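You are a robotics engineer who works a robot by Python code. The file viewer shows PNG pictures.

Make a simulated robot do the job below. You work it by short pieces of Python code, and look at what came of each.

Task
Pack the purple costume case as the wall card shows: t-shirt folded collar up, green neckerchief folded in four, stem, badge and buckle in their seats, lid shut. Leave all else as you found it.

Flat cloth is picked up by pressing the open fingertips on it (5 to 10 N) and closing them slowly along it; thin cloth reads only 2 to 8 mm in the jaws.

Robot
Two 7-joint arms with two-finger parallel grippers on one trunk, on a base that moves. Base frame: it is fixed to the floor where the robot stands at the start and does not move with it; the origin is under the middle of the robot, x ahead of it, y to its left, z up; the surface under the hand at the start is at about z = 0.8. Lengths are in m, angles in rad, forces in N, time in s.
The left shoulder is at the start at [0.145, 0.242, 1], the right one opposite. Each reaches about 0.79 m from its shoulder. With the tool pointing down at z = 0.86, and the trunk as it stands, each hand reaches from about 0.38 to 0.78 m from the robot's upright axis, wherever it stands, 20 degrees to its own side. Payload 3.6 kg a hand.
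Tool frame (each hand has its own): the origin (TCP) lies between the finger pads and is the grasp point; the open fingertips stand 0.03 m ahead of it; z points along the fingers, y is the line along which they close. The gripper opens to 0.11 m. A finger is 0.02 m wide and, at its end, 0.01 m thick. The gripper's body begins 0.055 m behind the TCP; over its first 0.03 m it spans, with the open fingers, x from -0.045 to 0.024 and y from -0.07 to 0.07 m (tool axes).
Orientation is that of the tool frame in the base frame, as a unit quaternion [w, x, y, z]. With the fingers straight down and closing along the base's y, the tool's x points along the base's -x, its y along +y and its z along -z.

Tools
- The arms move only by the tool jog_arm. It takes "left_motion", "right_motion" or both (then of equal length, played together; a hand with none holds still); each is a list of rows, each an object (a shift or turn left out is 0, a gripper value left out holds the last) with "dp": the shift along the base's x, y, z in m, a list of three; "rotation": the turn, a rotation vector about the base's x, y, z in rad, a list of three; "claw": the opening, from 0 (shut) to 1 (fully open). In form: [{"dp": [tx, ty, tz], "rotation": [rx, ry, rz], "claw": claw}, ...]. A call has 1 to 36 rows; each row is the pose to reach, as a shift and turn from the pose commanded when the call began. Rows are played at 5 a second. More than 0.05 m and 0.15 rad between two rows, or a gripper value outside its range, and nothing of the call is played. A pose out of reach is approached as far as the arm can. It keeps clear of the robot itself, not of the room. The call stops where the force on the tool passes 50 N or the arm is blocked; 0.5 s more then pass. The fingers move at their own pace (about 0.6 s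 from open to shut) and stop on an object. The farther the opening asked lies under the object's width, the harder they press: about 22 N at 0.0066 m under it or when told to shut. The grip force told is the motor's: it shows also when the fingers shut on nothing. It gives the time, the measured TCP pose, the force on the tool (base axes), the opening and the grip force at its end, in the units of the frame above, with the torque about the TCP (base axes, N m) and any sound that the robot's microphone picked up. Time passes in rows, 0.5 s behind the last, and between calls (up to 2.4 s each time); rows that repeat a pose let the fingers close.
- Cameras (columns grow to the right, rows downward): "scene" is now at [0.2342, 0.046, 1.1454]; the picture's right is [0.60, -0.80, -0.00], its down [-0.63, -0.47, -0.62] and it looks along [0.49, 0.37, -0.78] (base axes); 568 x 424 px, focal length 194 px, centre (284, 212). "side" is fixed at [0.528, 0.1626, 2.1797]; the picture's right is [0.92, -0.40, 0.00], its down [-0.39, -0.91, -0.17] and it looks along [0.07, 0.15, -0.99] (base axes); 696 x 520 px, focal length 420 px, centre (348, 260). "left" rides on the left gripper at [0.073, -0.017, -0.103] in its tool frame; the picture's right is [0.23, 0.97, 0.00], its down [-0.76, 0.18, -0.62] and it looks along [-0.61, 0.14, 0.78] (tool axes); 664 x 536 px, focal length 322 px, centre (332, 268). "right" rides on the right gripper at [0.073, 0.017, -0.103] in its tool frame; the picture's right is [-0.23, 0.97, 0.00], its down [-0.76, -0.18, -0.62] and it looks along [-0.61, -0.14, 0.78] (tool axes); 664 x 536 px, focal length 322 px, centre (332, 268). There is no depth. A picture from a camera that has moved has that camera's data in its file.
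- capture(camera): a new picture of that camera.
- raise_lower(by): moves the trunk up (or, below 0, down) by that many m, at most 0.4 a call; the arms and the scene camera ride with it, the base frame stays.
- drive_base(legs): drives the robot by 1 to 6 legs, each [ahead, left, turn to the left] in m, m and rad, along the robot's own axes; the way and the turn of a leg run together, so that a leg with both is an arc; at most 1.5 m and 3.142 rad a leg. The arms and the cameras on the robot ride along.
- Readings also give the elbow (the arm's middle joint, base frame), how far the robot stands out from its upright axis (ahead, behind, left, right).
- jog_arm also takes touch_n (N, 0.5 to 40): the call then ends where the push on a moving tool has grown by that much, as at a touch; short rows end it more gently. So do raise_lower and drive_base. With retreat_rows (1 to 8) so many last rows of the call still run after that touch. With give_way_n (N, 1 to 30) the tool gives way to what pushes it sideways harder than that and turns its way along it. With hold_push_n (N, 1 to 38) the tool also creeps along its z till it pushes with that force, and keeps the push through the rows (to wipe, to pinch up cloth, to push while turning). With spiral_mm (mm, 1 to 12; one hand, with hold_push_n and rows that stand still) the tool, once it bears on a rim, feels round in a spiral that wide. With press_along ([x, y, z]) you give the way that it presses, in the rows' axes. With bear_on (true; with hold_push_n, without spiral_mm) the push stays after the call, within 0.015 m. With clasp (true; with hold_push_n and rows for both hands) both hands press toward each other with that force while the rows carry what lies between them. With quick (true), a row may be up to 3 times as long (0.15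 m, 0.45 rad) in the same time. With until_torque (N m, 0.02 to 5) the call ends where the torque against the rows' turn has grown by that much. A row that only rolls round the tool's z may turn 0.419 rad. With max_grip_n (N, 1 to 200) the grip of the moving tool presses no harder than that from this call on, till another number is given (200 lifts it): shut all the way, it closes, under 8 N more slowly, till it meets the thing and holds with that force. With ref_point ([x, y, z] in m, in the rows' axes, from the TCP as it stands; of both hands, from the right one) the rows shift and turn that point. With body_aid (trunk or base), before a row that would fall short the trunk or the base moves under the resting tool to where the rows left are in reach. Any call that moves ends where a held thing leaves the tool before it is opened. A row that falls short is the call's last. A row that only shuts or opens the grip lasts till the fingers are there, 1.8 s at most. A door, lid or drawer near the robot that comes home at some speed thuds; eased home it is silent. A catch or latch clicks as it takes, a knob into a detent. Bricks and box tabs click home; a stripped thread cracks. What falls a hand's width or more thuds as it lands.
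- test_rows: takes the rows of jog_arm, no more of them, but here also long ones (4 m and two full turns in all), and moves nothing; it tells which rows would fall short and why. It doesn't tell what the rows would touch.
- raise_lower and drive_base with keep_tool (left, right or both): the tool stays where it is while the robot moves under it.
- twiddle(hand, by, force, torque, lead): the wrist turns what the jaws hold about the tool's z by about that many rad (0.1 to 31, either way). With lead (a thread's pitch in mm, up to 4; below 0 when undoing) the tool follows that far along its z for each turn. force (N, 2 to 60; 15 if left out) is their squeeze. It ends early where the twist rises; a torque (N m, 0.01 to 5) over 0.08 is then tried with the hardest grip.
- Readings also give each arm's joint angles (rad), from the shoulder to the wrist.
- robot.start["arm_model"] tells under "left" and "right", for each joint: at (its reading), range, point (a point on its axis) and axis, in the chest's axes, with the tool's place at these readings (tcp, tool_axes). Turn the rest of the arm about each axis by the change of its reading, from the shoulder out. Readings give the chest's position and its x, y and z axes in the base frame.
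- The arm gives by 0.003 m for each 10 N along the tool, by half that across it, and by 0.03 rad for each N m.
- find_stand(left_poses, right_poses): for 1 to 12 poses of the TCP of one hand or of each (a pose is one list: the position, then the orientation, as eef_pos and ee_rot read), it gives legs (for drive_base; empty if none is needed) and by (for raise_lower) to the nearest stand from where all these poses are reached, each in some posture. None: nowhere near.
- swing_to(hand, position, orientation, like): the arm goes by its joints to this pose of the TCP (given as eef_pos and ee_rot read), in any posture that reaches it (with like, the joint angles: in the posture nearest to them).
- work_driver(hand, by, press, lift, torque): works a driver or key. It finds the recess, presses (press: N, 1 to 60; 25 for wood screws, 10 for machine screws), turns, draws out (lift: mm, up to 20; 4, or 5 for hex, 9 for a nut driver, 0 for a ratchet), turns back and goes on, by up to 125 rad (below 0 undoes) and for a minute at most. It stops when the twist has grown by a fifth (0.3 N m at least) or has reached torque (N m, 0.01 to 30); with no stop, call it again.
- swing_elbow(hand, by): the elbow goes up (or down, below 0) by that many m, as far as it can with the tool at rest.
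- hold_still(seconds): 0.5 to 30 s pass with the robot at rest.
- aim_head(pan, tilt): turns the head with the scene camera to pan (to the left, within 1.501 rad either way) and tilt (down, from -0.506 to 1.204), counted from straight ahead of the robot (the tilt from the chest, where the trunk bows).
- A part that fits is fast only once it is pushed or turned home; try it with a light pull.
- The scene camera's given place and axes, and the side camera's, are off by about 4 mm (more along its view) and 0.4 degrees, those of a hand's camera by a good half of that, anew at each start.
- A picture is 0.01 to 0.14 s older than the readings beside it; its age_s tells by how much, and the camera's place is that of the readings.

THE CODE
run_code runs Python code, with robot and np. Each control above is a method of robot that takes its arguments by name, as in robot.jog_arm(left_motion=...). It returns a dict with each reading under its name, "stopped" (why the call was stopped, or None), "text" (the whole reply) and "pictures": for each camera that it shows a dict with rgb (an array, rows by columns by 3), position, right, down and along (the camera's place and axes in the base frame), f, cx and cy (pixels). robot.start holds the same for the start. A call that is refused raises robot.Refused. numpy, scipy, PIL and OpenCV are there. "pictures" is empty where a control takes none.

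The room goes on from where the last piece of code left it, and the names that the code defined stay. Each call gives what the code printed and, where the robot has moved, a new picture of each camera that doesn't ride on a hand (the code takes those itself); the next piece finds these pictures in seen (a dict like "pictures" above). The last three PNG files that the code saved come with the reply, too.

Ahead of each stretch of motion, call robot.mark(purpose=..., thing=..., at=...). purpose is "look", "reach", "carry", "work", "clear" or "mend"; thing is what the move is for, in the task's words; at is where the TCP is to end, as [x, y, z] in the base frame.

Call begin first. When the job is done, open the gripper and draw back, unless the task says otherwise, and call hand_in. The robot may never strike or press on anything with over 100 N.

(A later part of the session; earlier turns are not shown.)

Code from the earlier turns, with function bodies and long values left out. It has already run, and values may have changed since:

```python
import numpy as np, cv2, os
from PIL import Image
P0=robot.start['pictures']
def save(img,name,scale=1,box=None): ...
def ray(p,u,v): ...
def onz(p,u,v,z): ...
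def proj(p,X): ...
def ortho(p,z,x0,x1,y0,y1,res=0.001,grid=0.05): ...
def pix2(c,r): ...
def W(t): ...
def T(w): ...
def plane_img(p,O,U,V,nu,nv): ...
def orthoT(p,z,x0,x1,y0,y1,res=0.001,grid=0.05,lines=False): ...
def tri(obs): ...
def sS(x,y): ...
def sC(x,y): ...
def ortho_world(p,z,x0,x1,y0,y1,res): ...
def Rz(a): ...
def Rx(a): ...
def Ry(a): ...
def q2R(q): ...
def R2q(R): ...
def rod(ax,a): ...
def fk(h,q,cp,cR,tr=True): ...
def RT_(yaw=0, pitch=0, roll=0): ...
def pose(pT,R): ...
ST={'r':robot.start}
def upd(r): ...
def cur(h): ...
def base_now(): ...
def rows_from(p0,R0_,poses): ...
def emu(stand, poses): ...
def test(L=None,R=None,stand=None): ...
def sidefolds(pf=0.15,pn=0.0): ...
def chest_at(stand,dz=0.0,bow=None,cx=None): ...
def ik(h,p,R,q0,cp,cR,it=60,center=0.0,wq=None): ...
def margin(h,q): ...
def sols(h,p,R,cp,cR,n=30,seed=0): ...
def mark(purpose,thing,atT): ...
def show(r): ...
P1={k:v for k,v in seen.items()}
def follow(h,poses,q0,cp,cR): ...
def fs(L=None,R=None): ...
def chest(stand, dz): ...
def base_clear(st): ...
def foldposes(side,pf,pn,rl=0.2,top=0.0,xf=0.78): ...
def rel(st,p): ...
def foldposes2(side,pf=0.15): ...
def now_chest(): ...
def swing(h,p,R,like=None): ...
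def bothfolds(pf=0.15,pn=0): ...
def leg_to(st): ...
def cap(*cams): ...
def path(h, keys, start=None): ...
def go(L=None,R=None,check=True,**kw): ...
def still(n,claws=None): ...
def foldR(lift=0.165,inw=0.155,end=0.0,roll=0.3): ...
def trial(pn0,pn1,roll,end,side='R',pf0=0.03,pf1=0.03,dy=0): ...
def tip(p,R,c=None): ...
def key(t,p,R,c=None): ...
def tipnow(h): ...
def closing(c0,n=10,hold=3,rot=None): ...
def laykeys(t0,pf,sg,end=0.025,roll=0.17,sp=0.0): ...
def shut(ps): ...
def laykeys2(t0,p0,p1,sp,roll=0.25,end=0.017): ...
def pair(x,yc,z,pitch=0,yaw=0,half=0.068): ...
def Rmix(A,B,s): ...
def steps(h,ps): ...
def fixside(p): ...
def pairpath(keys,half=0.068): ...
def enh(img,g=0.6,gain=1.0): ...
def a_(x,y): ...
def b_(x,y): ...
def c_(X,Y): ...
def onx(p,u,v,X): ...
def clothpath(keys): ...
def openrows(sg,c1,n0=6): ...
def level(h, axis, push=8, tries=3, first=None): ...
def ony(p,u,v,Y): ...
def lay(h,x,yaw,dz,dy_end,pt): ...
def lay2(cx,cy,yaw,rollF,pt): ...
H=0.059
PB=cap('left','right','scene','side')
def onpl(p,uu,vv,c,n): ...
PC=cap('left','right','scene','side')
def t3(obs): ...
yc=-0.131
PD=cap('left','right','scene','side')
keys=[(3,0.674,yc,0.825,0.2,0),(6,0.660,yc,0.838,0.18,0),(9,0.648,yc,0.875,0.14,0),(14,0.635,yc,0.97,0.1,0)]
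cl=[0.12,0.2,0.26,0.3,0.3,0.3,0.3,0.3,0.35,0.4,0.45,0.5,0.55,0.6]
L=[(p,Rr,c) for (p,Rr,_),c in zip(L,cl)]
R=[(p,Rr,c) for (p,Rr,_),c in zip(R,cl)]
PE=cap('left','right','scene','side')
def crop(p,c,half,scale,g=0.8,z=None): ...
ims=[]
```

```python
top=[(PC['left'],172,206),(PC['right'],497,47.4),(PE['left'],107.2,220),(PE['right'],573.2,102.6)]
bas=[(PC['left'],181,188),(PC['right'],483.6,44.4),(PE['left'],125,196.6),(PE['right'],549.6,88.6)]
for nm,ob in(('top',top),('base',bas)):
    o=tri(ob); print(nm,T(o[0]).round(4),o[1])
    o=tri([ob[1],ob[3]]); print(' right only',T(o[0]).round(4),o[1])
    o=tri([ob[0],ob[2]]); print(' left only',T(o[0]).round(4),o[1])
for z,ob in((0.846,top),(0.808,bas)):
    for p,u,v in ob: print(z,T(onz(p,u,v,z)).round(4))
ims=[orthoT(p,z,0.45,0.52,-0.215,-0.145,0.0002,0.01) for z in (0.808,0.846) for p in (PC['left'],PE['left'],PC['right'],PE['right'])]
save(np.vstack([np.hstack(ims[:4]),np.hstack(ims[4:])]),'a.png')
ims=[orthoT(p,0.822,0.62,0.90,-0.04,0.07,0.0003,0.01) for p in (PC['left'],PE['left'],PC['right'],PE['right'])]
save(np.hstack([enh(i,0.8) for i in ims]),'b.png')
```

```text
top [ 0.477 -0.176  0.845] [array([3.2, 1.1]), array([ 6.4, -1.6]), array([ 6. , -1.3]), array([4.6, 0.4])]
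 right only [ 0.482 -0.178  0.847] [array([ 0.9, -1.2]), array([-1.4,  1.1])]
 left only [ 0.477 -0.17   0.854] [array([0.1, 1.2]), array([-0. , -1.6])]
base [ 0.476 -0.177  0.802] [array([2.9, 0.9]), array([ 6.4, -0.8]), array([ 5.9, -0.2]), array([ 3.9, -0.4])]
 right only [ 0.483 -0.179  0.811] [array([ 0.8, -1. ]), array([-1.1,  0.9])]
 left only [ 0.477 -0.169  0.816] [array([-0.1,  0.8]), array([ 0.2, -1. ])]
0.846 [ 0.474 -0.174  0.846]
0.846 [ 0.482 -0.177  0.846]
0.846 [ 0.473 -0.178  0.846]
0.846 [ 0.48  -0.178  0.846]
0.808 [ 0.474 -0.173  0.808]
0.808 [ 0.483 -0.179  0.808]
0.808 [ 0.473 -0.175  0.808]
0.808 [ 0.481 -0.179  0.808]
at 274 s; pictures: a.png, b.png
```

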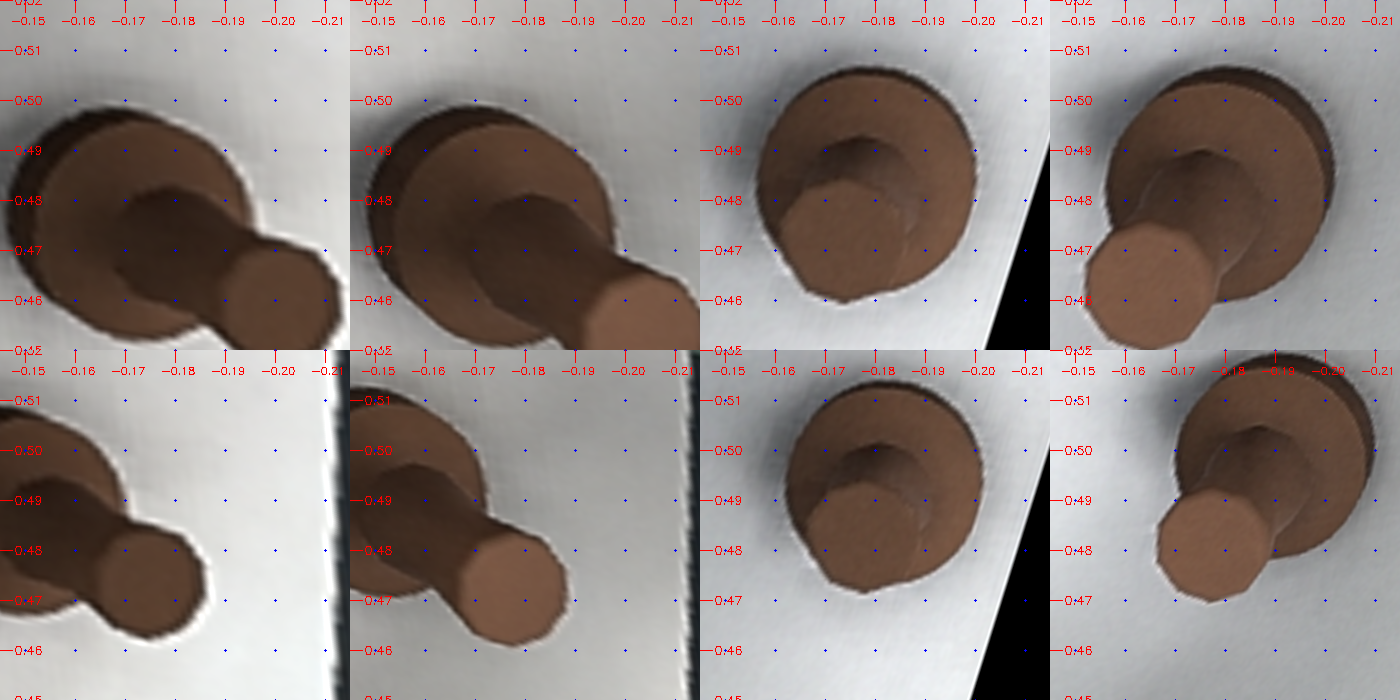

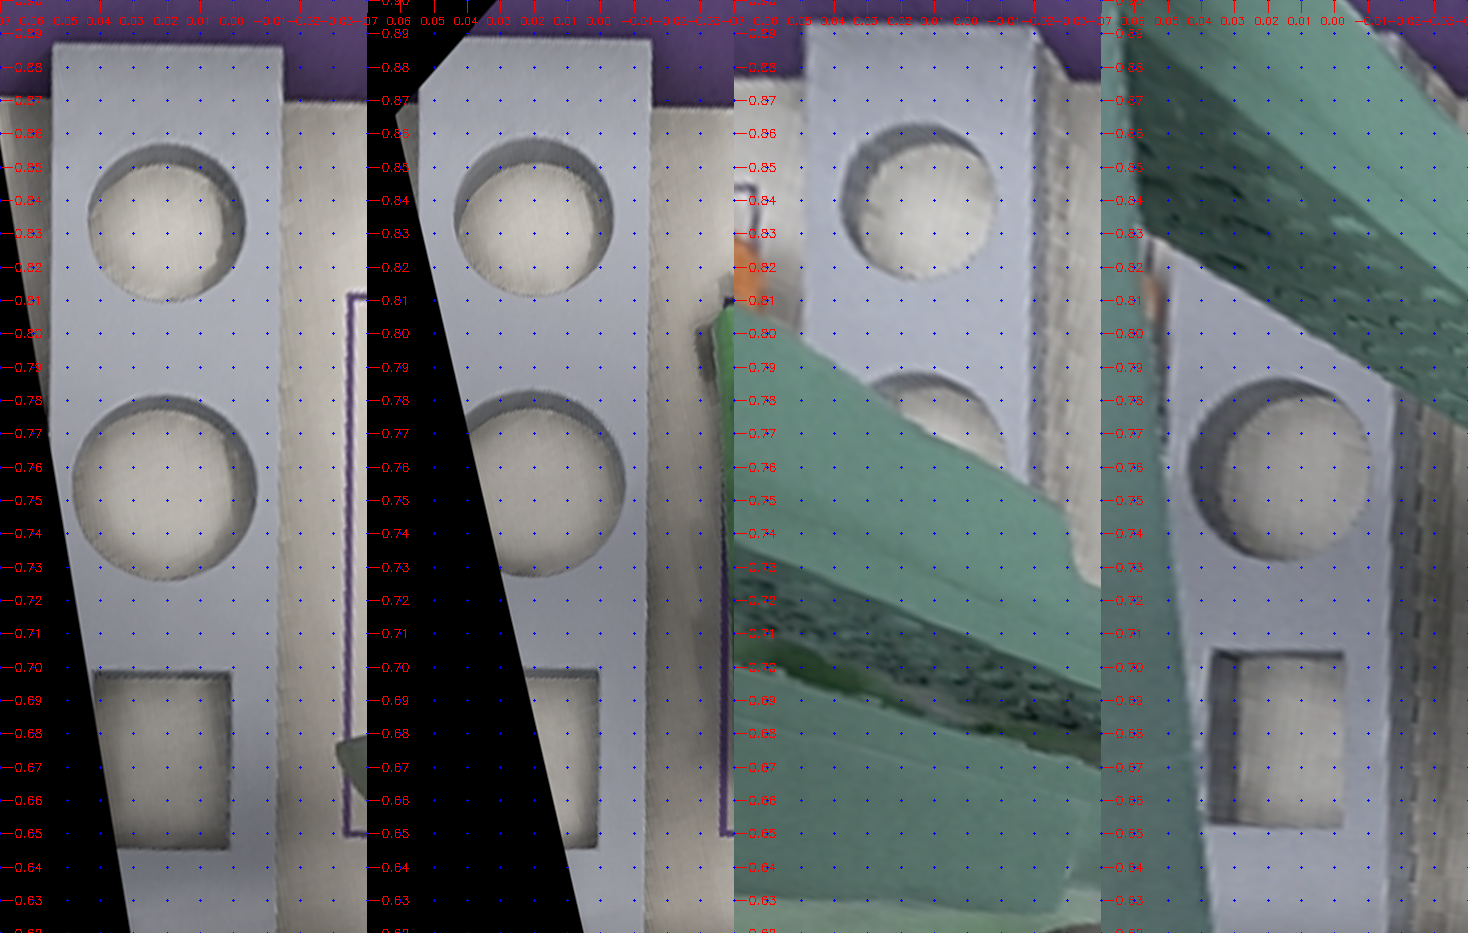

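```python
ims=[orthoT(p,0.816,0.39,0.60,0.26,0.43,0.0004,0.02) for p in (PB['left'],PE['scene'],P0['left'],P1['left'])]
save(np.hstack([enh(i,0.8) for i in ims]),'a.png',0.9)
def RL(yaw,lean,roll=0): return Rz(yaw)@RT_(0,lean,roll)
def short(t): 
    t=t['text']; return 'OK' if 'every row is in reach' in t else t[:260].replace('\n',' | ')
for lean in (0.2,0.3):
  for yw in (0,0.3,0.8,1.2,1.57):
    Rg=RL(yw,lean); Rp=RL(0.3,lean)
    ps=[tip([0.481,-0.178,0.90],Rg),tip([0.481,-0.178,0.818],Rg),tip([0.50,-0.16,0.94],Rg),tip([0.8395,0.0145,0.93],Rp),tip([0.8395,0.0145,0.83],Rp)]
    Lp=[tip([0.55,0.2,0.97],RT_(-0.8,0))]*5
    print(lean,yw,short(test(Lp,ps)))
for yw in (-2.2,-1.57,-0.8,0,0.5):
    print('badge',yw,short(test([tip([0.5,0.25,0.97],RT_(yw/2-0.785)),tip([0.435,0.31,0.9],RT_(yw)),tip([0.435,0.31,0.806],RT_(yw))],None)))
```

```text
0.2 0 right hand would fall short: row 1, 2, 3, 4, 5 (row 1: joint 4 at its end (1 is at the shoulder); short by 0.022 m and 0.192 rad; the last pose is in reach with the trunk moved by -0.2 m; with body_aid the robot looks for a place from which the rows are in rea
0.2 0.3 right hand would fall short: row 1, 2, 3, 4, 5 (row 1: joint 4 at its end (1 is at the shoulder); short by 0.019 m and 0.14 rad; the last pose is in reach with the trunk moved by -0.2 m; with body_aid the robot looks for a place from which the rows are in reac
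0.2 0.8 right hand would fall short: row 1, 4, 5 (row 1: joint 4 at its end (1 is at the shoulder); short by 0.007 m and 0.035 rad; the last pose is in reach with the trunk moved by -0.2 m; with body_aid the robot looks for a place from which the rows are in reach)
0.2 1.2 right hand would fall short: row 4, 5 (row 4: the arm is stretched; short by 0.006 m and 0.017 rad; the last pose is in reach with the trunk moved by -0.2 m; with body_aid the robot looks for a place from which the rows are in reach)
0.2 1.57 right hand would fall short: row 4, 5 (row 4: the arm is stretched; short by 0.005 m and 0.017 rad; the last pose is in reach with the trunk moved by -0.2 m; with body_aid the robot looks for a place from which the rows are in reach)
0.3 0 right hand would fall short: row 1, 2, 3 (row 1: joint 4 at its end (1 is at the shoulder); short by 0.04 m and 0.332 rad; the last pose is in reach with the trunk moved by -0.2 m; with body_aid the robot looks for a place from which the rows are in reach)
0.3 0.3 right hand would fall short: row 1, 2, 3 (row 1: joint 4 at its end (1 is at the shoulder); short by 0.035 m and 0.244 rad; the last pose is in reach with the trunk moved by -0.2 m; with body_aid the robot looks for a place from which the rows are in reach)
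0.3 0.8 right hand would fall short: row 1, 2, 3 (row 1: joint 4 at its end (1 is at the shoulder); short by 0.018 m and 0.087 rad; the last pose is in reach with the trunk moved by -0.2 m; with body_aid the robot looks for a place from which the rows are in reach)
0.3 1.2 OK
0.3 1.57 OK
badge -2.2 left hand would fall short: row 1, 2, 3 (row 1: joint 4 at its end (1 is at the shoulder); short by 0.041 m and 0.035 rad; the last pose is in reach with the trunk moved by 0.1 m; with body_aid the robot looks for a place from which the rows are in reach)
badge -1.57 left hand would fall short: row 1, 2, 3 (row 1: joint 4 at its end (1 is at the shoulder); short by 0.041 m and 0.017 rad; the last pose is in reach with the trunk moved by 0.1 m; with body_aid the robot looks for a place from which the rows are in reach)
badge -0.8 left hand would fall short: row 1, 2, 3 (row 1: joint 4 at its end (1 is at the shoulder); short by 0.039 m and 0.035 rad; the last pose is in reach with the trunk moved by 0.1 m; with body_aid the robot looks for a place from which the rows are in reach)
badge 0 left hand would fall short: row 1, 2, 3 (row 1: joint 4 at its end (1 is at the shoulder); short by 0.039 m and 0.087 rad; the last pose is in reach with the trunk moved by 0.1 m; with body_aid the robot looks for a place from which the rows are in reach)
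badge 0.5 left hand would fall short: row 1, 2, 3 (row 1: joint 4 at its end (1 is at the shoulder); short by 0.039 m and 0.105 rad; the last pose is in reach with the trunk moved by 0.1 m; with body_aid the robot looks for a place from which the rows are in reach)
at 274 s; pictures: scene, side, a.png
```

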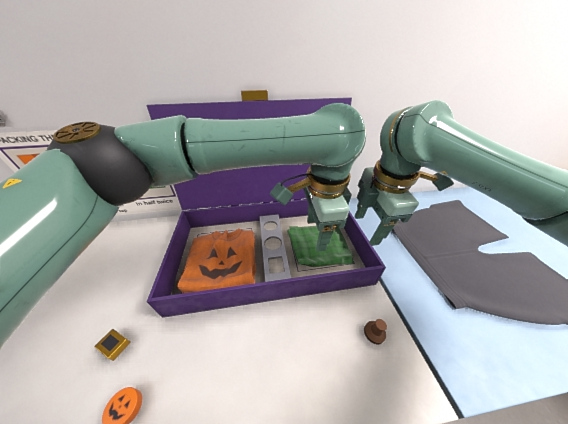

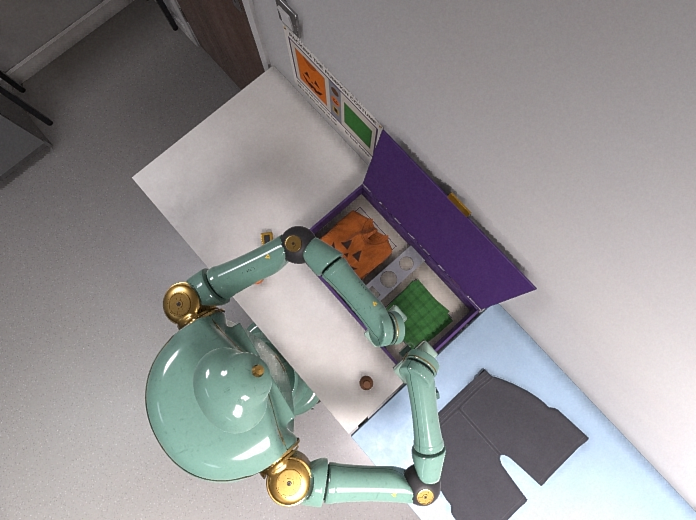

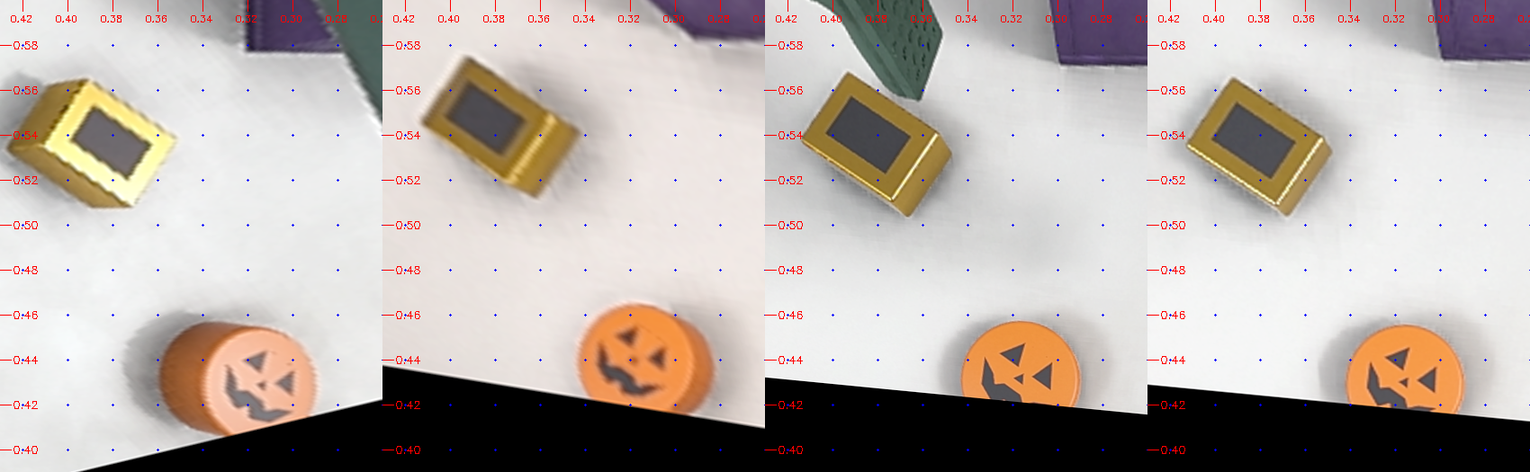

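```python
stem=np.array([0.481,-0.178,0.833]); Rg=RL(1.35,0.3)
tg=stem+Rg[:,2]*(0.013/np.cos(0.3)); print(tg)
pre=tg-0.05*Rg[:,2]
R=path('right',[key(6,[0.535,-0.195,0.945],Rmix(cur('right')[1],Rg,0.6),0.55),key(12,pre,Rg,0.55)])
L=path('left',[key(6,[0.615,0.05,0.985],RT_(-1.45,0.05),0.7),key(12,[0.585,0.20,0.98],RT_(-1.3,0.0),0.75)])
print(steps('left',L),steps('right',R))
mark('reach','stem',tg-0.03*Rg[:,2])
r=go(L,R)
if r:
    PF=cap('left','right','scene')
    save(enh(PF['right']['rgb'],0.8),'a.png',1.5)
    save(enh(PF['left']['rgb'],0.8),'b.png',1.3)
```

```text
[ 0.482 -0.174  0.82 ]
(np.float64(0.03191357920322551), np.float64(0.03298469366489976)) (np.float64(0.0211098983428461), np.float64(0.04594386485356353))
t 277.2 stopped None
left [0.585 0.2   1.01 ] F [-0.3 -0.   0. ] w 0.0806 g 0.0 q [ 2.12  0.89 -1.67  2.25  2.45 -1.91  0.83] elb [0.539 0.486 1.193]
right [ 0.477 -0.197  0.897] F [ 0.6 -0.8  0.9] w 0.0602 g 0.1 q [ 1.13  1.21 -1.04  2.44  1.98 -1.69  0.15] elb [ 0.285 -0.476  1.054]
["left joints allow a turn about the tool's z of: [4.363, -2.793]", "right joints allow a turn about the tool's z of: [2.793, -3.665]"]
at 277 s; pictures: scene, side, a.png, b.png
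```

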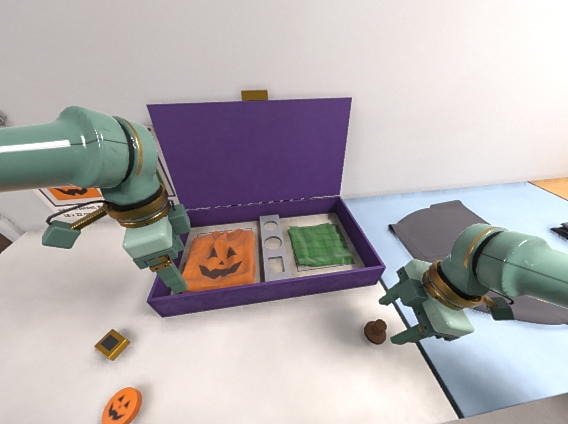

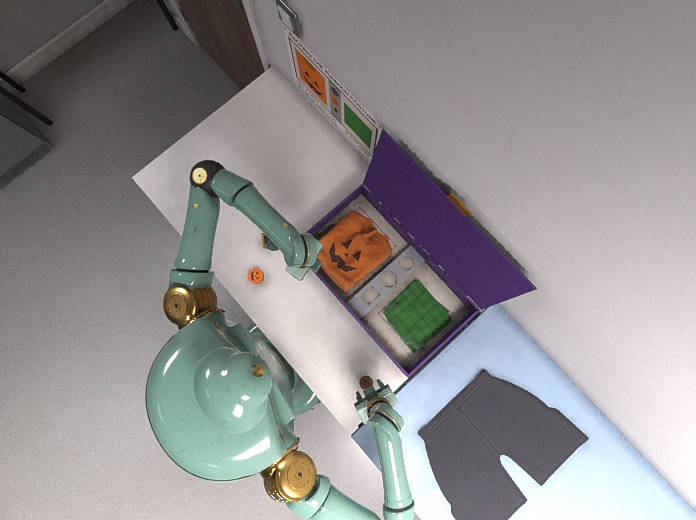

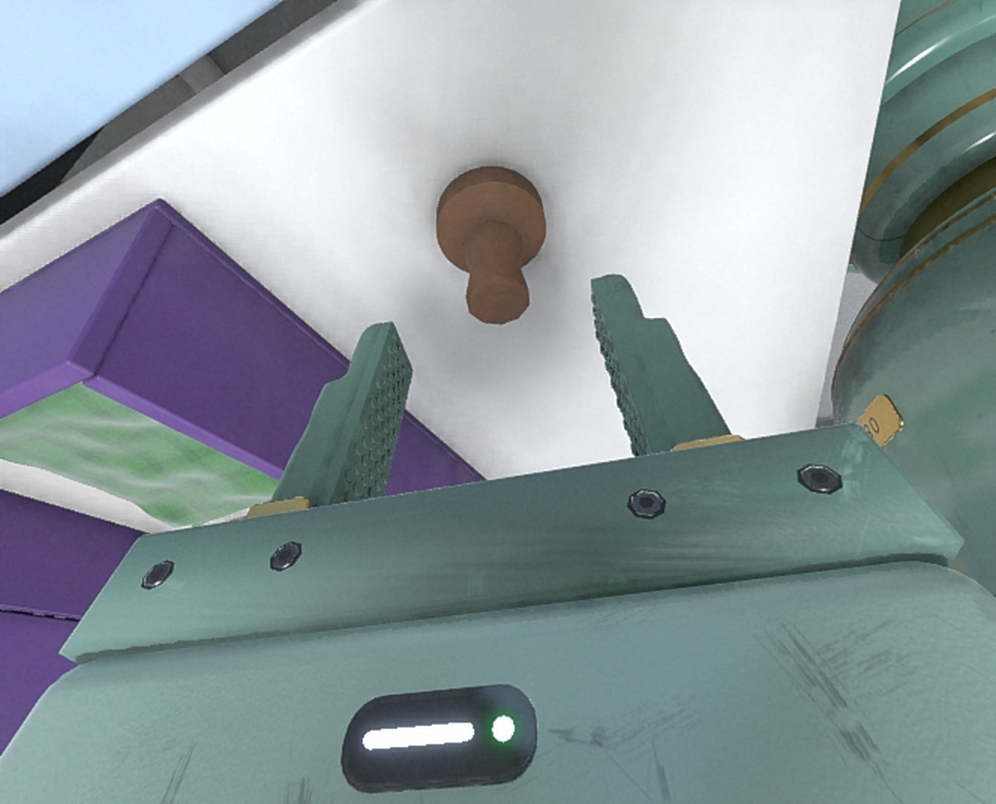

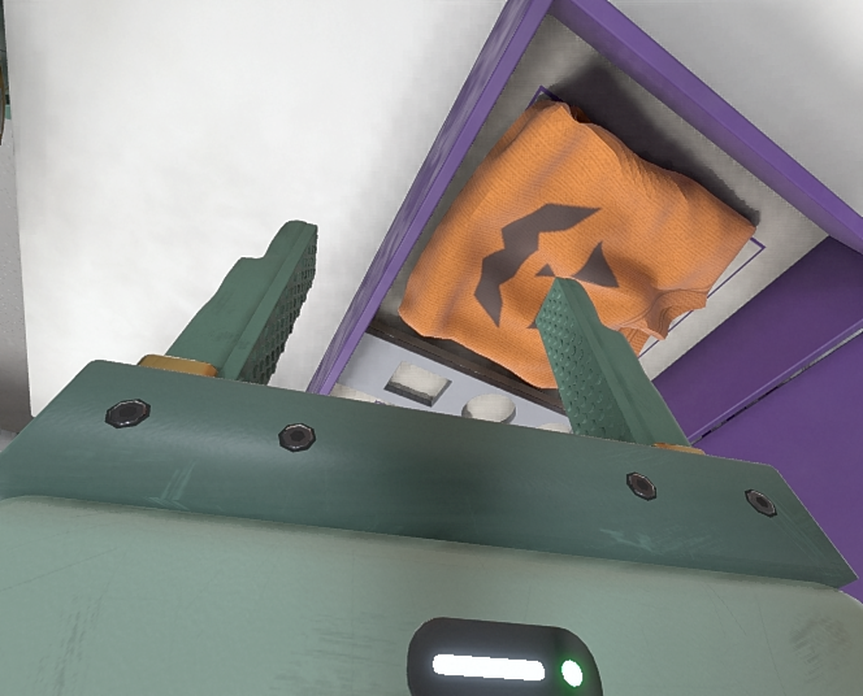

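```python
p=PF['right']
o=tri([(p,498/1.5,298/1.5),top[1],top[3]]); print(T(o[0]),o[1])
print(T(onz(p,498/1.5,298/1.5,0.846)),T(onz(p,491/1.5,227/1.5,0.808)))
# fingertip check: where the modelled tips project
pc,Rc=cur('right')
for y in(-0.0301,0.0301):
    for x in (0.01,-0.01): print(y,x,proj(p,W(pc+Rc@np.array([x,y,0.03])))*1.5)
save(np.hstack([orthoT(p,z,0.45,0.52,-0.215,-0.145,0.00015,0.01) for z in (0.80,0.808,0.846)]),'a.png')
```

```text
[ 0.481 -0.178  0.845] [array([1.2, 0.9]), array([ 0.8, -1.3]), array([-2. ,  0.3])]
[ 0.481 -0.179  0.846] [ 0.481 -0.181  0.808]
-0.0301 0.01 [394.851 315.468]
-0.0301 -0.01 [416.276 367.654]
0.0301 0.01 [590.334 273.328]
0.0301 -0.01 [597.35  331.782]
at 277 s; pictures: a.png
```

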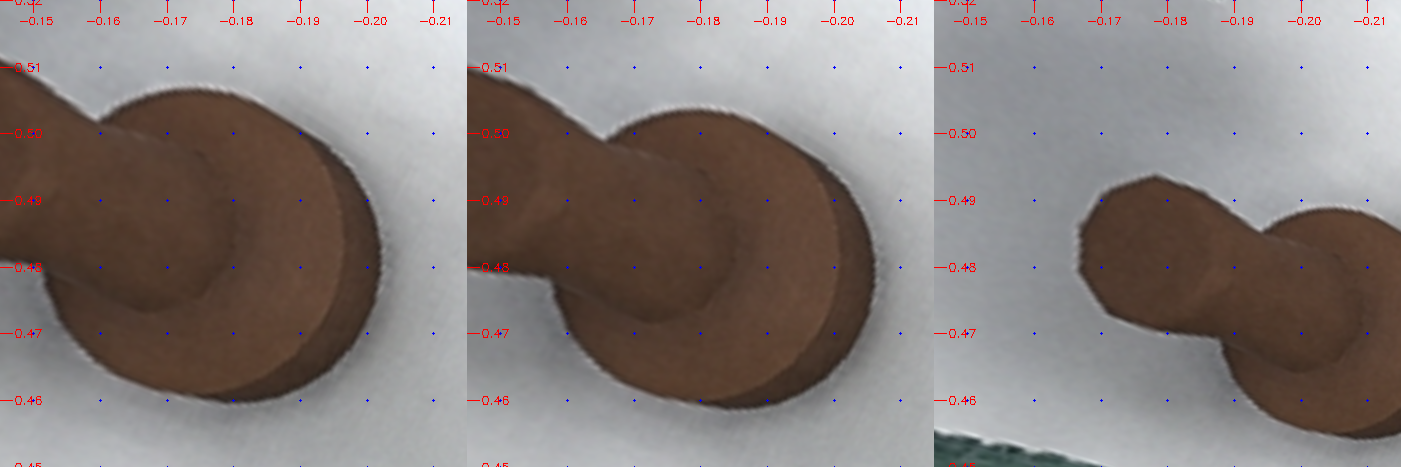

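```python
stem=np.array([0.4815,-0.179,0.837]); tg=stem+Rg[:,2]*(0.018/np.cos(0.3)); print(tg)
R=path('right',[key(6,tg,Rg,0.42)])
R+= [(R[-1][0],R[-1][1],c) for c in (0.34,0.26,0.18,0.08,0,0)]
r=go(None,R)
PG=cap('right')
save(enh(PG['right']['rgb'],0.8),'a.png',1.5)
```

```text
[ 0.483 -0.174  0.819]
t 280.7 stopped None
left [0.585 0.2   1.01 ] F [-0.3  0.2  0.2] w 0.0806 g 0.0 q [ 2.12  0.89 -1.67  2.24  2.45 -1.91  0.83] elb [0.539 0.486 1.193]
right [ 0.481 -0.182  0.848] F [-0.4 -0.2  4.9] w 0.0227 g 21.0 q [ 1.    1.14 -1.09  2.4   1.77 -1.6   0.12] elb [ 0.291 -0.467  1.025]
['left_mean force: [-0.37, -0.04, 0.04]', 'right_mean force: [0.12, -0.37, 3.5]', "right joints allow a turn about the tool's z of: [2.793, -3.142]"]
at 281 s; pictures: scene, side, a.png
```

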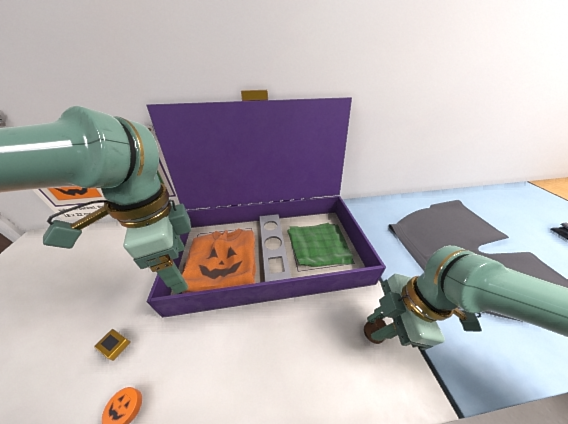

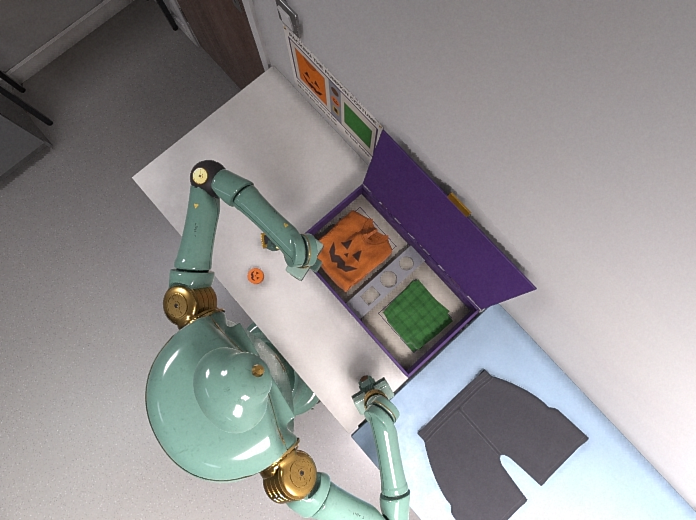

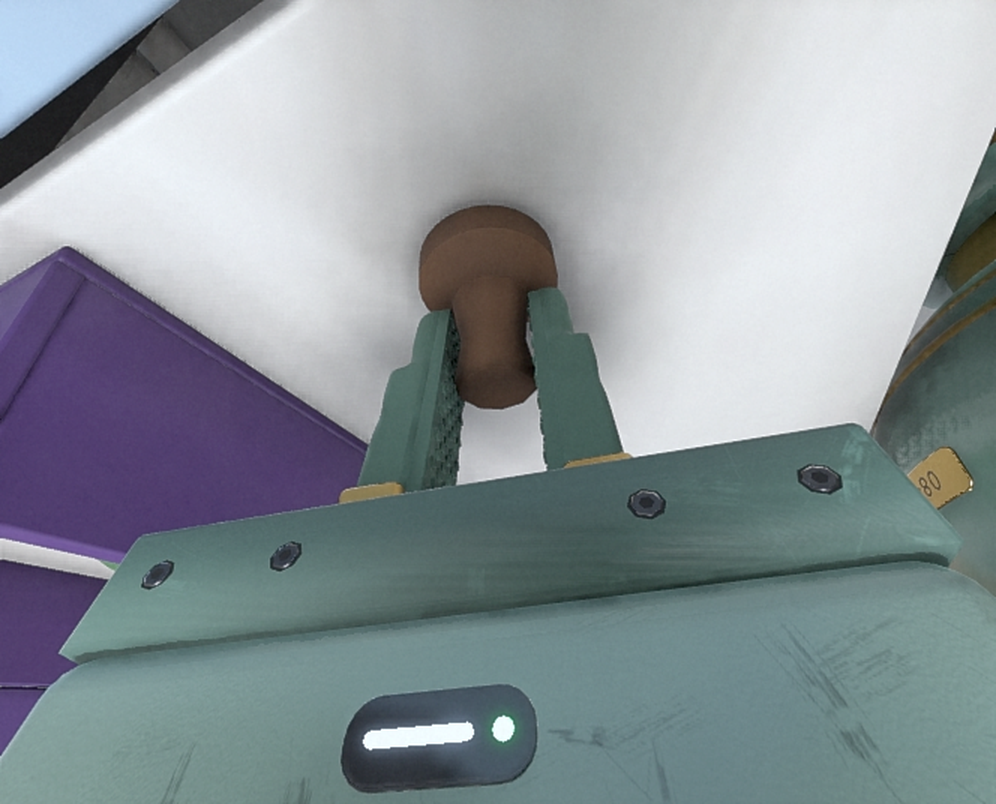

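```python
p=PG['right']; pc,Rc=cur('right')
def fitcirc(pts):
    pts=np.array(pts)[:,:2]; A=np.c_[2*pts,np.ones(len(pts))]; s=np.linalg.lstsq(A,(pts**2).sum(1),rcond=None)[0]
    r=np.sqrt(s[2]+s[0]**2+s[1]**2); return s[:2],r,np.abs(np.linalg.norm(pts-s[:2],axis=1)-r).max()
save(np.hstack([orthoT(p,z,0.45,0.52,-0.215,-0.145,0.00015,0.01) for z in (0.80,0.808)]),'b.png')
foot=np.array([0.4815,-0.1798,0.799]); footT=Rc.T@(foot-pc); print(footT)
def pose_foot(f,R,off): return np.array(f)-R@off
Rp=RL(0.45,0.3)
seat=np.array([0.8395,0.0145])
ks=[(3,pc+[0,0,0.02],Rc,None),(8,pose_foot([0.53,-0.16,0.905],RL(1.2,0.3),footT),RL(1.2,0.3),None),
    (14,pose_foot([0.70,-0.065,0.915],RL(0.75,0.3),footT),RL(0.75,0.3),None),(19,pose_foot([0.825,0.007,0.885],Rp,footT),Rp,None),(24,pose_foot([*seat,0.836],Rp,footT),Rp,None)]
R=shut(path('right',ks)); print(steps('right',R)); print([ (q+Rr@footT).round(3).tolist() for q,Rr,c in R[::2]])
mark('carry','stem',pose_foot([*seat,0.812],Rp,footT))
r=go(None,R)
if r:
    PH=cap('left','right','scene')
    save(enh(PH['right']['rgb'],0.8),'a.png',1.5)
```

```text
[ 0.013 -0.     0.048]
(np.float64(0.03789590756303775), np.float64(0.08616996324908544))
[[0.482, -0.18, 0.802], [0.482, -0.18, 0.819], [0.492, -0.176, 0.854], [0.516, -0.166, 0.896], [0.549, -0.151, 0.908], [0.606, -0.119, 0.912], [0.671, -0.082, 0.915], [0.729, -0.048, 0.913], [0.79, -0.013, 0.901], [0.825, 0.007, 0.885], [0.834, 0.012, 0.864], [0.839, 0.014, 0.841]]
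t 286.0 stopped None
left [0.585 0.2   1.01 ] F [-0.3  0.1  0.1] w 0.0806 g 0.0 q [ 2.12  0.89 -1.67  2.24  2.46 -1.91  0.83] elb [0.54  0.485 1.193]
right [0.837 0.014 0.884] F [-0.3 -0.5  0.4] w 0.0224 g 20.6 q [ 1.59 -0.22 -1.25  0.51  1.59 -1.53  0.54] elb [ 0.525 -0.133  1.075]
["right joints allow a turn about the tool's z of: [2.443, -3.491]"]
at 286 s; pictures: scene, side, b.png, a.png
```

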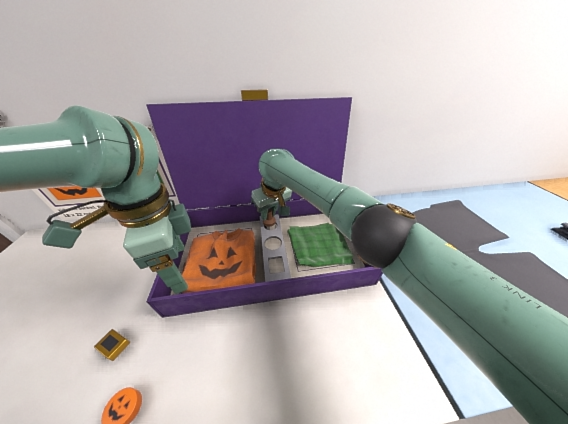

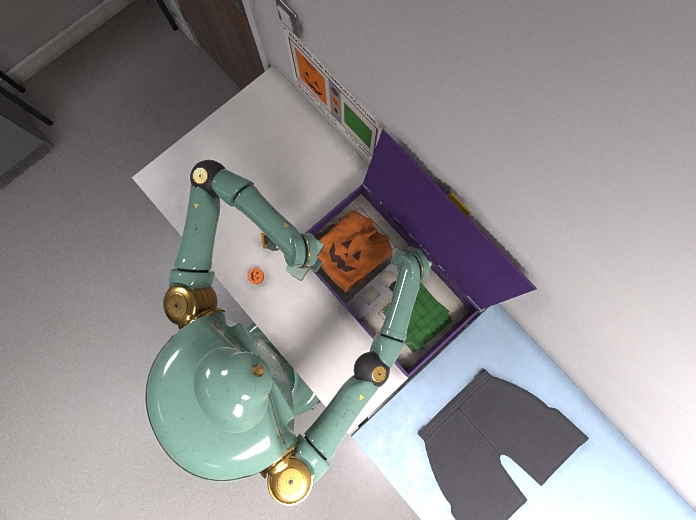

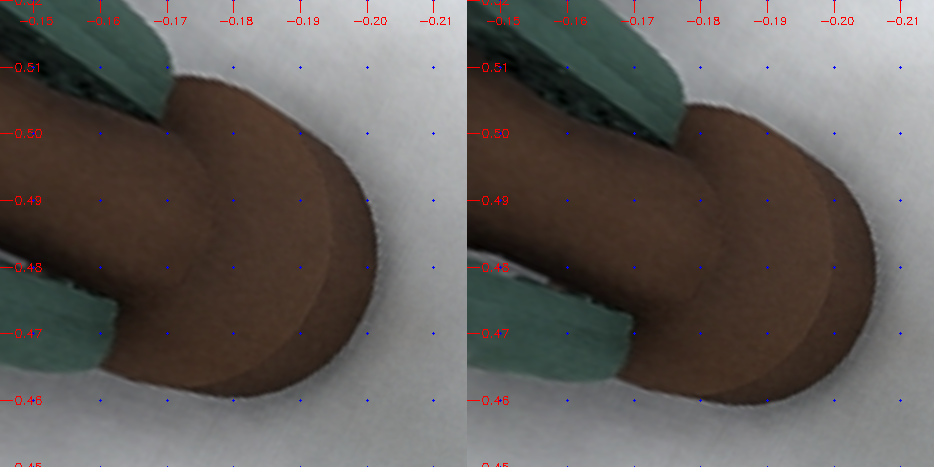

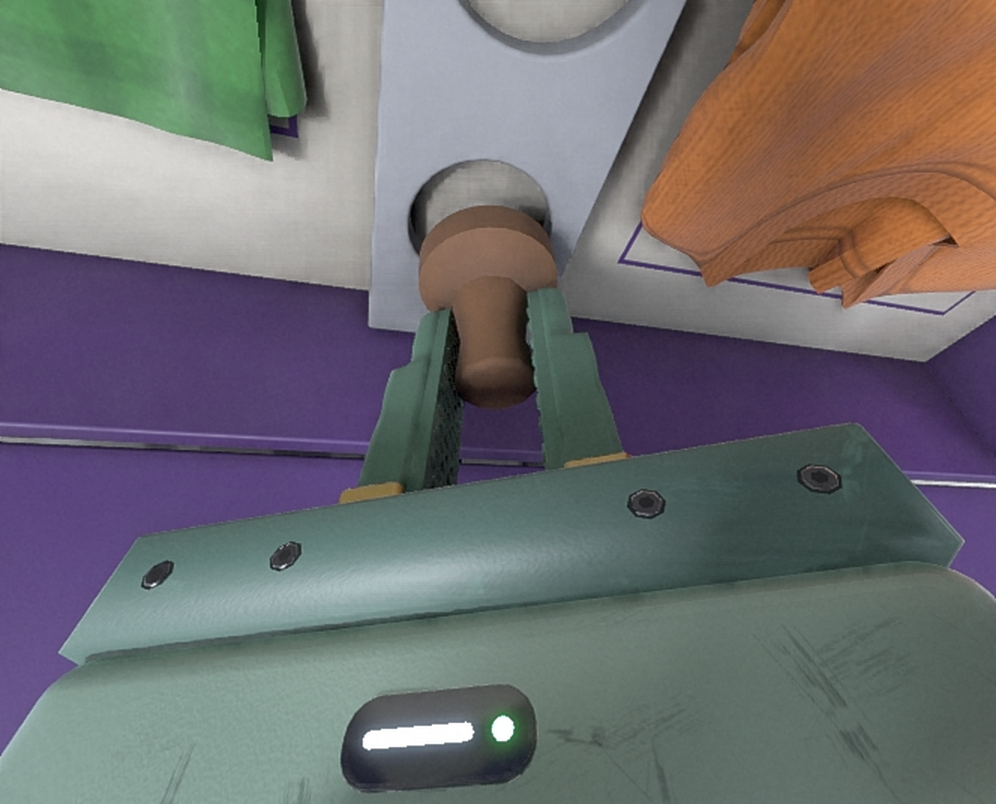

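```python
from scipy import ndimage as ndi, optimize as opt
def gray(p): return cv2.GaussianBlur(p['rgb'].astype(np.float32),(0,0),0.7)
def samp(p,Pt,g=None):
    uv=proj(p,W(np.asarray(Pt))); g=gray(p) if g is None else g
    return np.stack([ndi.map_coordinates(g[...,k],[uv[...,1],uv[...,0]],order=1) for k in range(3)],-1)
def rim(p,c,r,z,angs,span=0.005):
    # outermost transition from the plain strip colour, along radial lines
    g=gray(p); out=[]
    rs=np.arange(r+span,r-span,-0.0001)
    for a in angs:
        d=np.array([np.cos(a),np.sin(a)]); Pt=np.c_[c+rs[:,None]*d,np.full(len(rs),z)]
        s=samp(p,Pt,g); gr=np.linalg.norm(ndi.gaussian_filter1d(s,3,axis=0,order=1),axis=1)
        pk=[i for i in range(2,len(gr)-2) if gr[i]>=gr[i-1] and gr[i]>=gr[i+1] and gr[i]>0.4*gr.max()]
        if pk: out.append(proj(p,W(Pt[pk[0]])))
    return np.array(out)
def circ_at(p,uvs,z):
    pts=[T(onz(p,u,v,z)) for u,v in uvs]; c,r,e=fitcirc(pts)
    d=np.abs(np.linalg.norm(np.array(pts)[:,:2]-c,axis=1)-r); keep=d<max(0.0004,np.percentile(d,75))
    return fitcirc(np.array(pts)[keep])
full=np.linspace(0,2*np.pi,48,endpoint=False)
obs={'PCl':(PC['left'],rim(PC['left'],np.array([0.8335,0.020]),0.0238,0.822,full,0.003)),
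     'PEl':(PE['left'],rim(PE['left'],np.array([0.835,0.020]),0.0238,0.822,full,0.003)),
     'PCr':(PC['right'],rim(PC['right'],np.array([0.8395,0.0145]),0.0238,0.822,full,0.003)),
     'PHr':(PH['right'],rim(PH['right'],np.array([0.8395,0.0145]),0.0238,0.822,np.linspace(np.pi+0.45-1.45,np.pi+0.45+1.45,30),0.006))}
for k,(p,uv) in obs.items():
    print(k,T(p['position']).round(3))
    for z in (0.816,0.819,0.822,0.825,0.828):
        c,r_,e=circ_at(p,uv,z); print('  ',z,c.round(4).tolist(),round(2*r_,4),round(e,4))
save(np.hstack([orthoT(PH['right'],z,0.75,0.90,-0.04,0.07,0.0002,0.01) for z in (0.822,0.837)]),'a.png')
```

```text
PCl [0.597 0.049 1.172]
   0.816 [0.8372, 0.0197] 0.0486 0.0004
   0.819 [0.8352, 0.02] 0.0482 0.0004
   0.822 [0.8332, 0.0202] 0.0477 0.0004
   0.825 [0.8312, 0.0205] 0.0473 0.0004
   0.828 [0.8291, 0.0207] 0.047 0.0005
PEl [0.605 0.    1.101]
   0.816 [0.8398, 0.0205] 0.0492 0.0003
   0.819 [0.8373, 0.0203] 0.0486 0.0003
   0.822 [0.8348, 0.0201] 0.0481 0.0003
   0.825 [0.8324, 0.0198] 0.0476 0.0003
   0.828 [0.8299, 0.0196] 0.0471 0.0003
PCr [ 0.578 -0.213  1.183]
   0.816 [0.8442, 0.0187] 0.0478 0.0006
   0.819 [0.8421, 0.0168] 0.0474 0.0006
   0.822 [0.8399, 0.0149] 0.0471 0.0006
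   0.825 [0.8377, 0.013] 0.0467 0.0006
   0.828 [0.8355, 0.0111] 0.0463 0.0006
PHr [ 0.74  -0.013  0.961]
   0.816 [0.839, 0.0135] 0.0499 0.0004
   0.819 [0.837, 0.0129] 0.0488 0.0004
   0.822 [0.8349, 0.0124] 0.0478 0.0004
   0.825 [0.8329, 0.0118] 0.0468 0.0004
   0.828 [0.8308, 0.0113] 0.0457 0.0004
at 286 s; pictures: a.png
```

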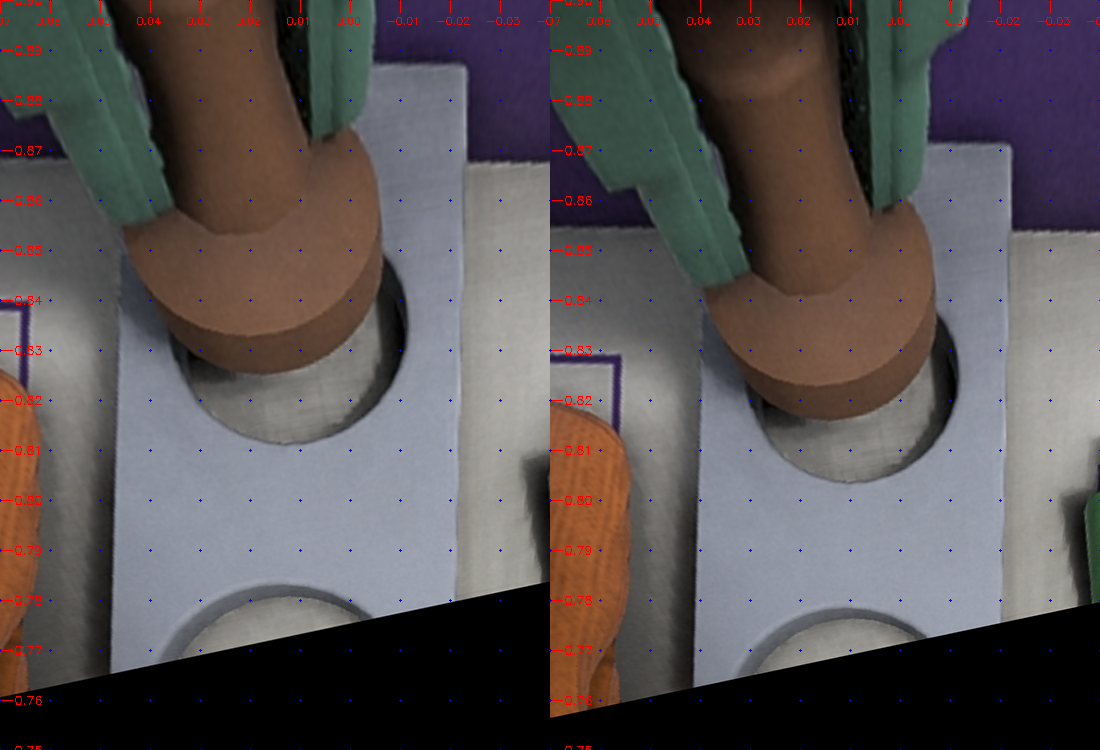

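```python
pc,Rc=cur('right'); d=np.array([-0.0035,-0.0024,0])
R=[(pc+d*s+[0,0,-dz],Rc,0) for s,dz in [(0.5,0.003),(0.9,0.007),(1,0.011),(1,0.015),(1,0.019),(1,0.022),(1,0.025),(1,0.028),(1,0.031),(1,0.033)]]
r=go(None,R,touch_n=4)
pc2,Rc2=cur('right'); print('foot',pc2+Rc2@footT)
PI=cap('right'); save(enh(PI['right']['rgb'],0.8),'a.png',1.5)
```

```text
t 287.3 stopped stopped in row 4 (right hand): the force on the tool changed by as much as was asked; the commanded pose now lies on the row's line, as far along as the tool got
left [0.585 0.2   1.01 ] F [-0.5 -0.   0.2] w 0.0806 g 0.1 q [ 2.12  0.89 -1.67  2.24  2.46 -1.91  0.83] elb [0.539 0.486 1.193]
right [0.834 0.011 0.877] F [ 0.2 -0.5  0.6] w 0.0224 g 21.3 q [ 1.57 -0.19 -1.25  0.57  1.58 -1.53  0.56] elb [ 0.525 -0.142  1.068]
["right joints allow a turn about the tool's z of: [2.443, -3.491]", "stopped in row 4 (right hand): the force on the tool changed by as much as was asked; the commanded pose now lies on the row's line, as far along as the tool got"]
foot [0.836 0.012 0.828]
at 287 s; pictures: scene, side, a.png
```

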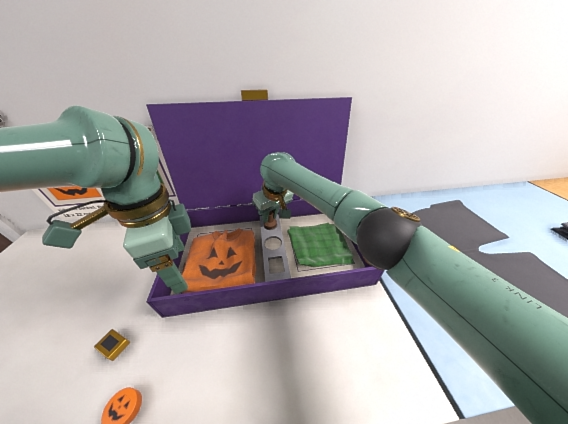

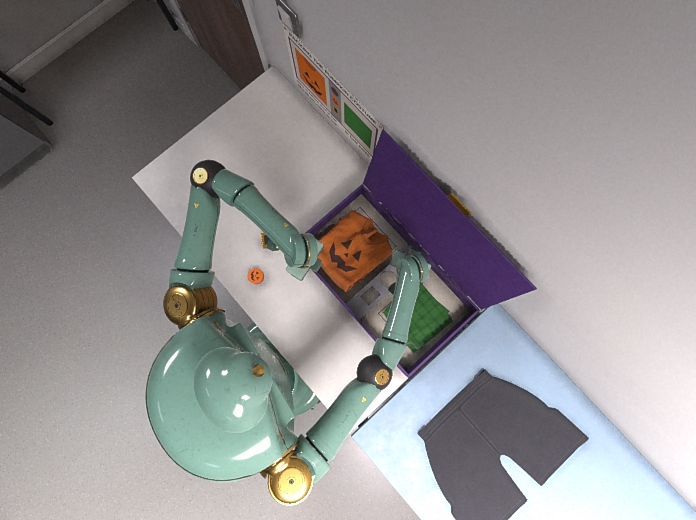

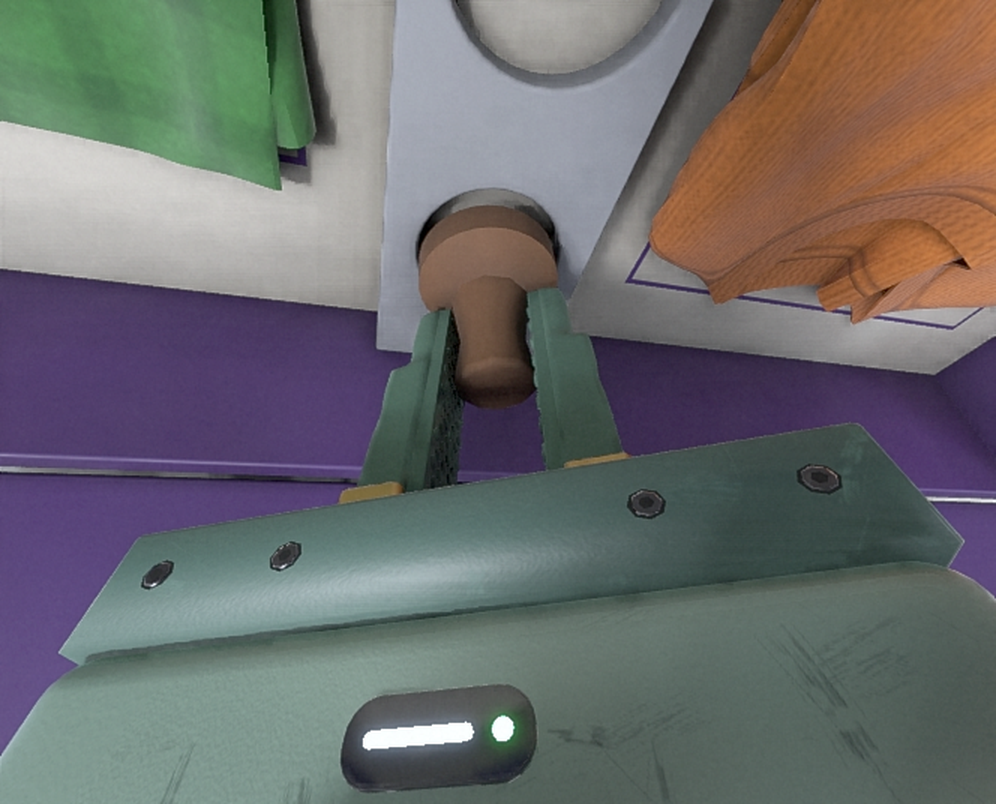

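```python
p=PI['right']
uv=rim(p,np.array([0.832,0.0115]),0.0232,0.827,np.linspace(np.pi+0.45-1.2,np.pi+0.45+1.2,30),0.004)
for z in (0.824,0.826,0.828): 
    c,r_,e=circ_at(p,uv,z); print(z,c.round(4).tolist(),round(2*r_,4),round(e,4))
print(np.round(pc2,4).tolist(), np.round(pc2+Rc2@footT,4).tolist(), ST['r']['right_contact_torque'] if 'right_contact_torque' in ST['r'] else [k for k in ST['r'] if 'right' in k])
save(enh(orthoT(p,0.828,0.795,0.87,-0.025,0.05,0.0001,0.005),0.8),'a.png')
```

```text
0.824 [0.8346, 0.0125] 0.0471 0.0003
0.826 [0.8331, 0.0121] 0.0464 0.0003
0.828 [0.8316, 0.0117] 0.0456 0.0003
[0.8338, 0.0115, 0.8771] [0.8356, 0.0121, 0.8277] ['right_eef_pos', 'right_ee_rot', 'right_contact_force', 'right_torque', 'right_gripper_width', 'right_grasp_force', 'right_joint angles', 'right_elbow', "right joints allow a turn about the tool's z of", 'stopped in row 4 (right hand)']
at 287 s; pictures: a.png
```

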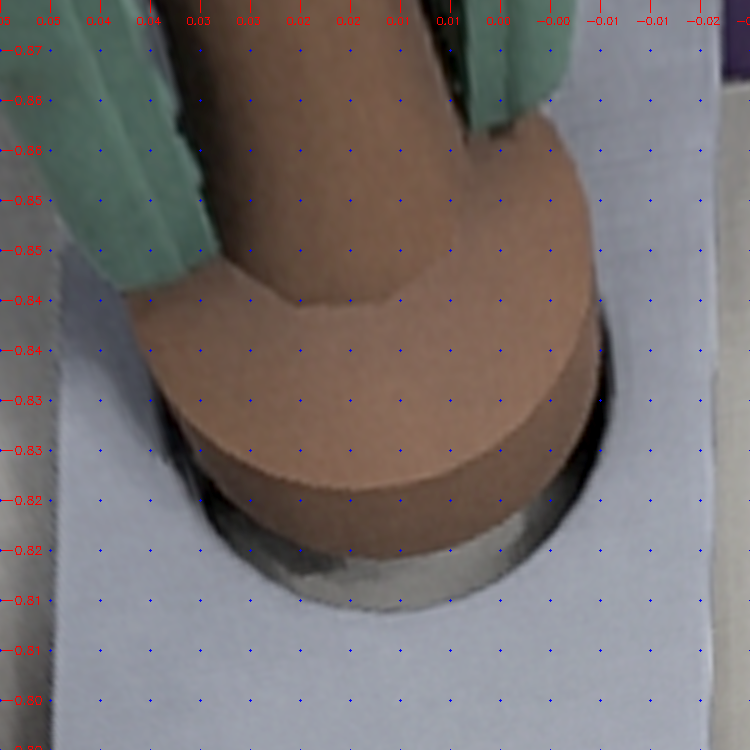

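```python
pc,Rc=cur('right'); d=np.array([-0.0033,-0.0002,0])
R=[(pc+d*s+[0,0,-dz],Rc,0) for s,dz in [(0.7,-0.0005),(1,0.0),(1,0.002),(1,0.005),(1,0.008),(1,0.011),(1,0.014),(1,0.017),(1,0.02),(1,0.022)]]
r=go(None,R,touch_n=5)
pc2,Rc2=cur('right'); print('foot',np.round(pc2+Rc2@footT,4).tolist())
PI=cap('right'); save(enh(PI['right']['rgb'],0.8),'a.png',1.5)
```

```text
t 289.4 stopped stopped in row 8 (right hand): the force on the tool changed by as much as was asked; the commanded pose now lies on the row's line, as far along as the tool got
left [0.585 0.2   1.01 ] F [-0.3  0.1  0.1] w 0.0806 g 0.0 q [ 2.12  0.89 -1.67  2.24  2.46 -1.91  0.83] elb [0.54  0.485 1.193]
right [0.831 0.011 0.868] F [ 0.3 -0.9  2.9] w 0.0224 g 20.3 q [ 1.54 -0.17 -1.26  0.6   1.56 -1.52  0.58] elb [ 0.524 -0.147  1.061]
["right joints allow a turn about the tool's z of: [2.443, -3.491]", "stopped in row 8 (right hand): the force on the tool changed by as much as was asked; the commanded pose now lies on the row's line, as far along as the tool got"]
foot [0.833, 0.0113, 0.8181]
at 289 s; pictures: scene, side, a.png
```

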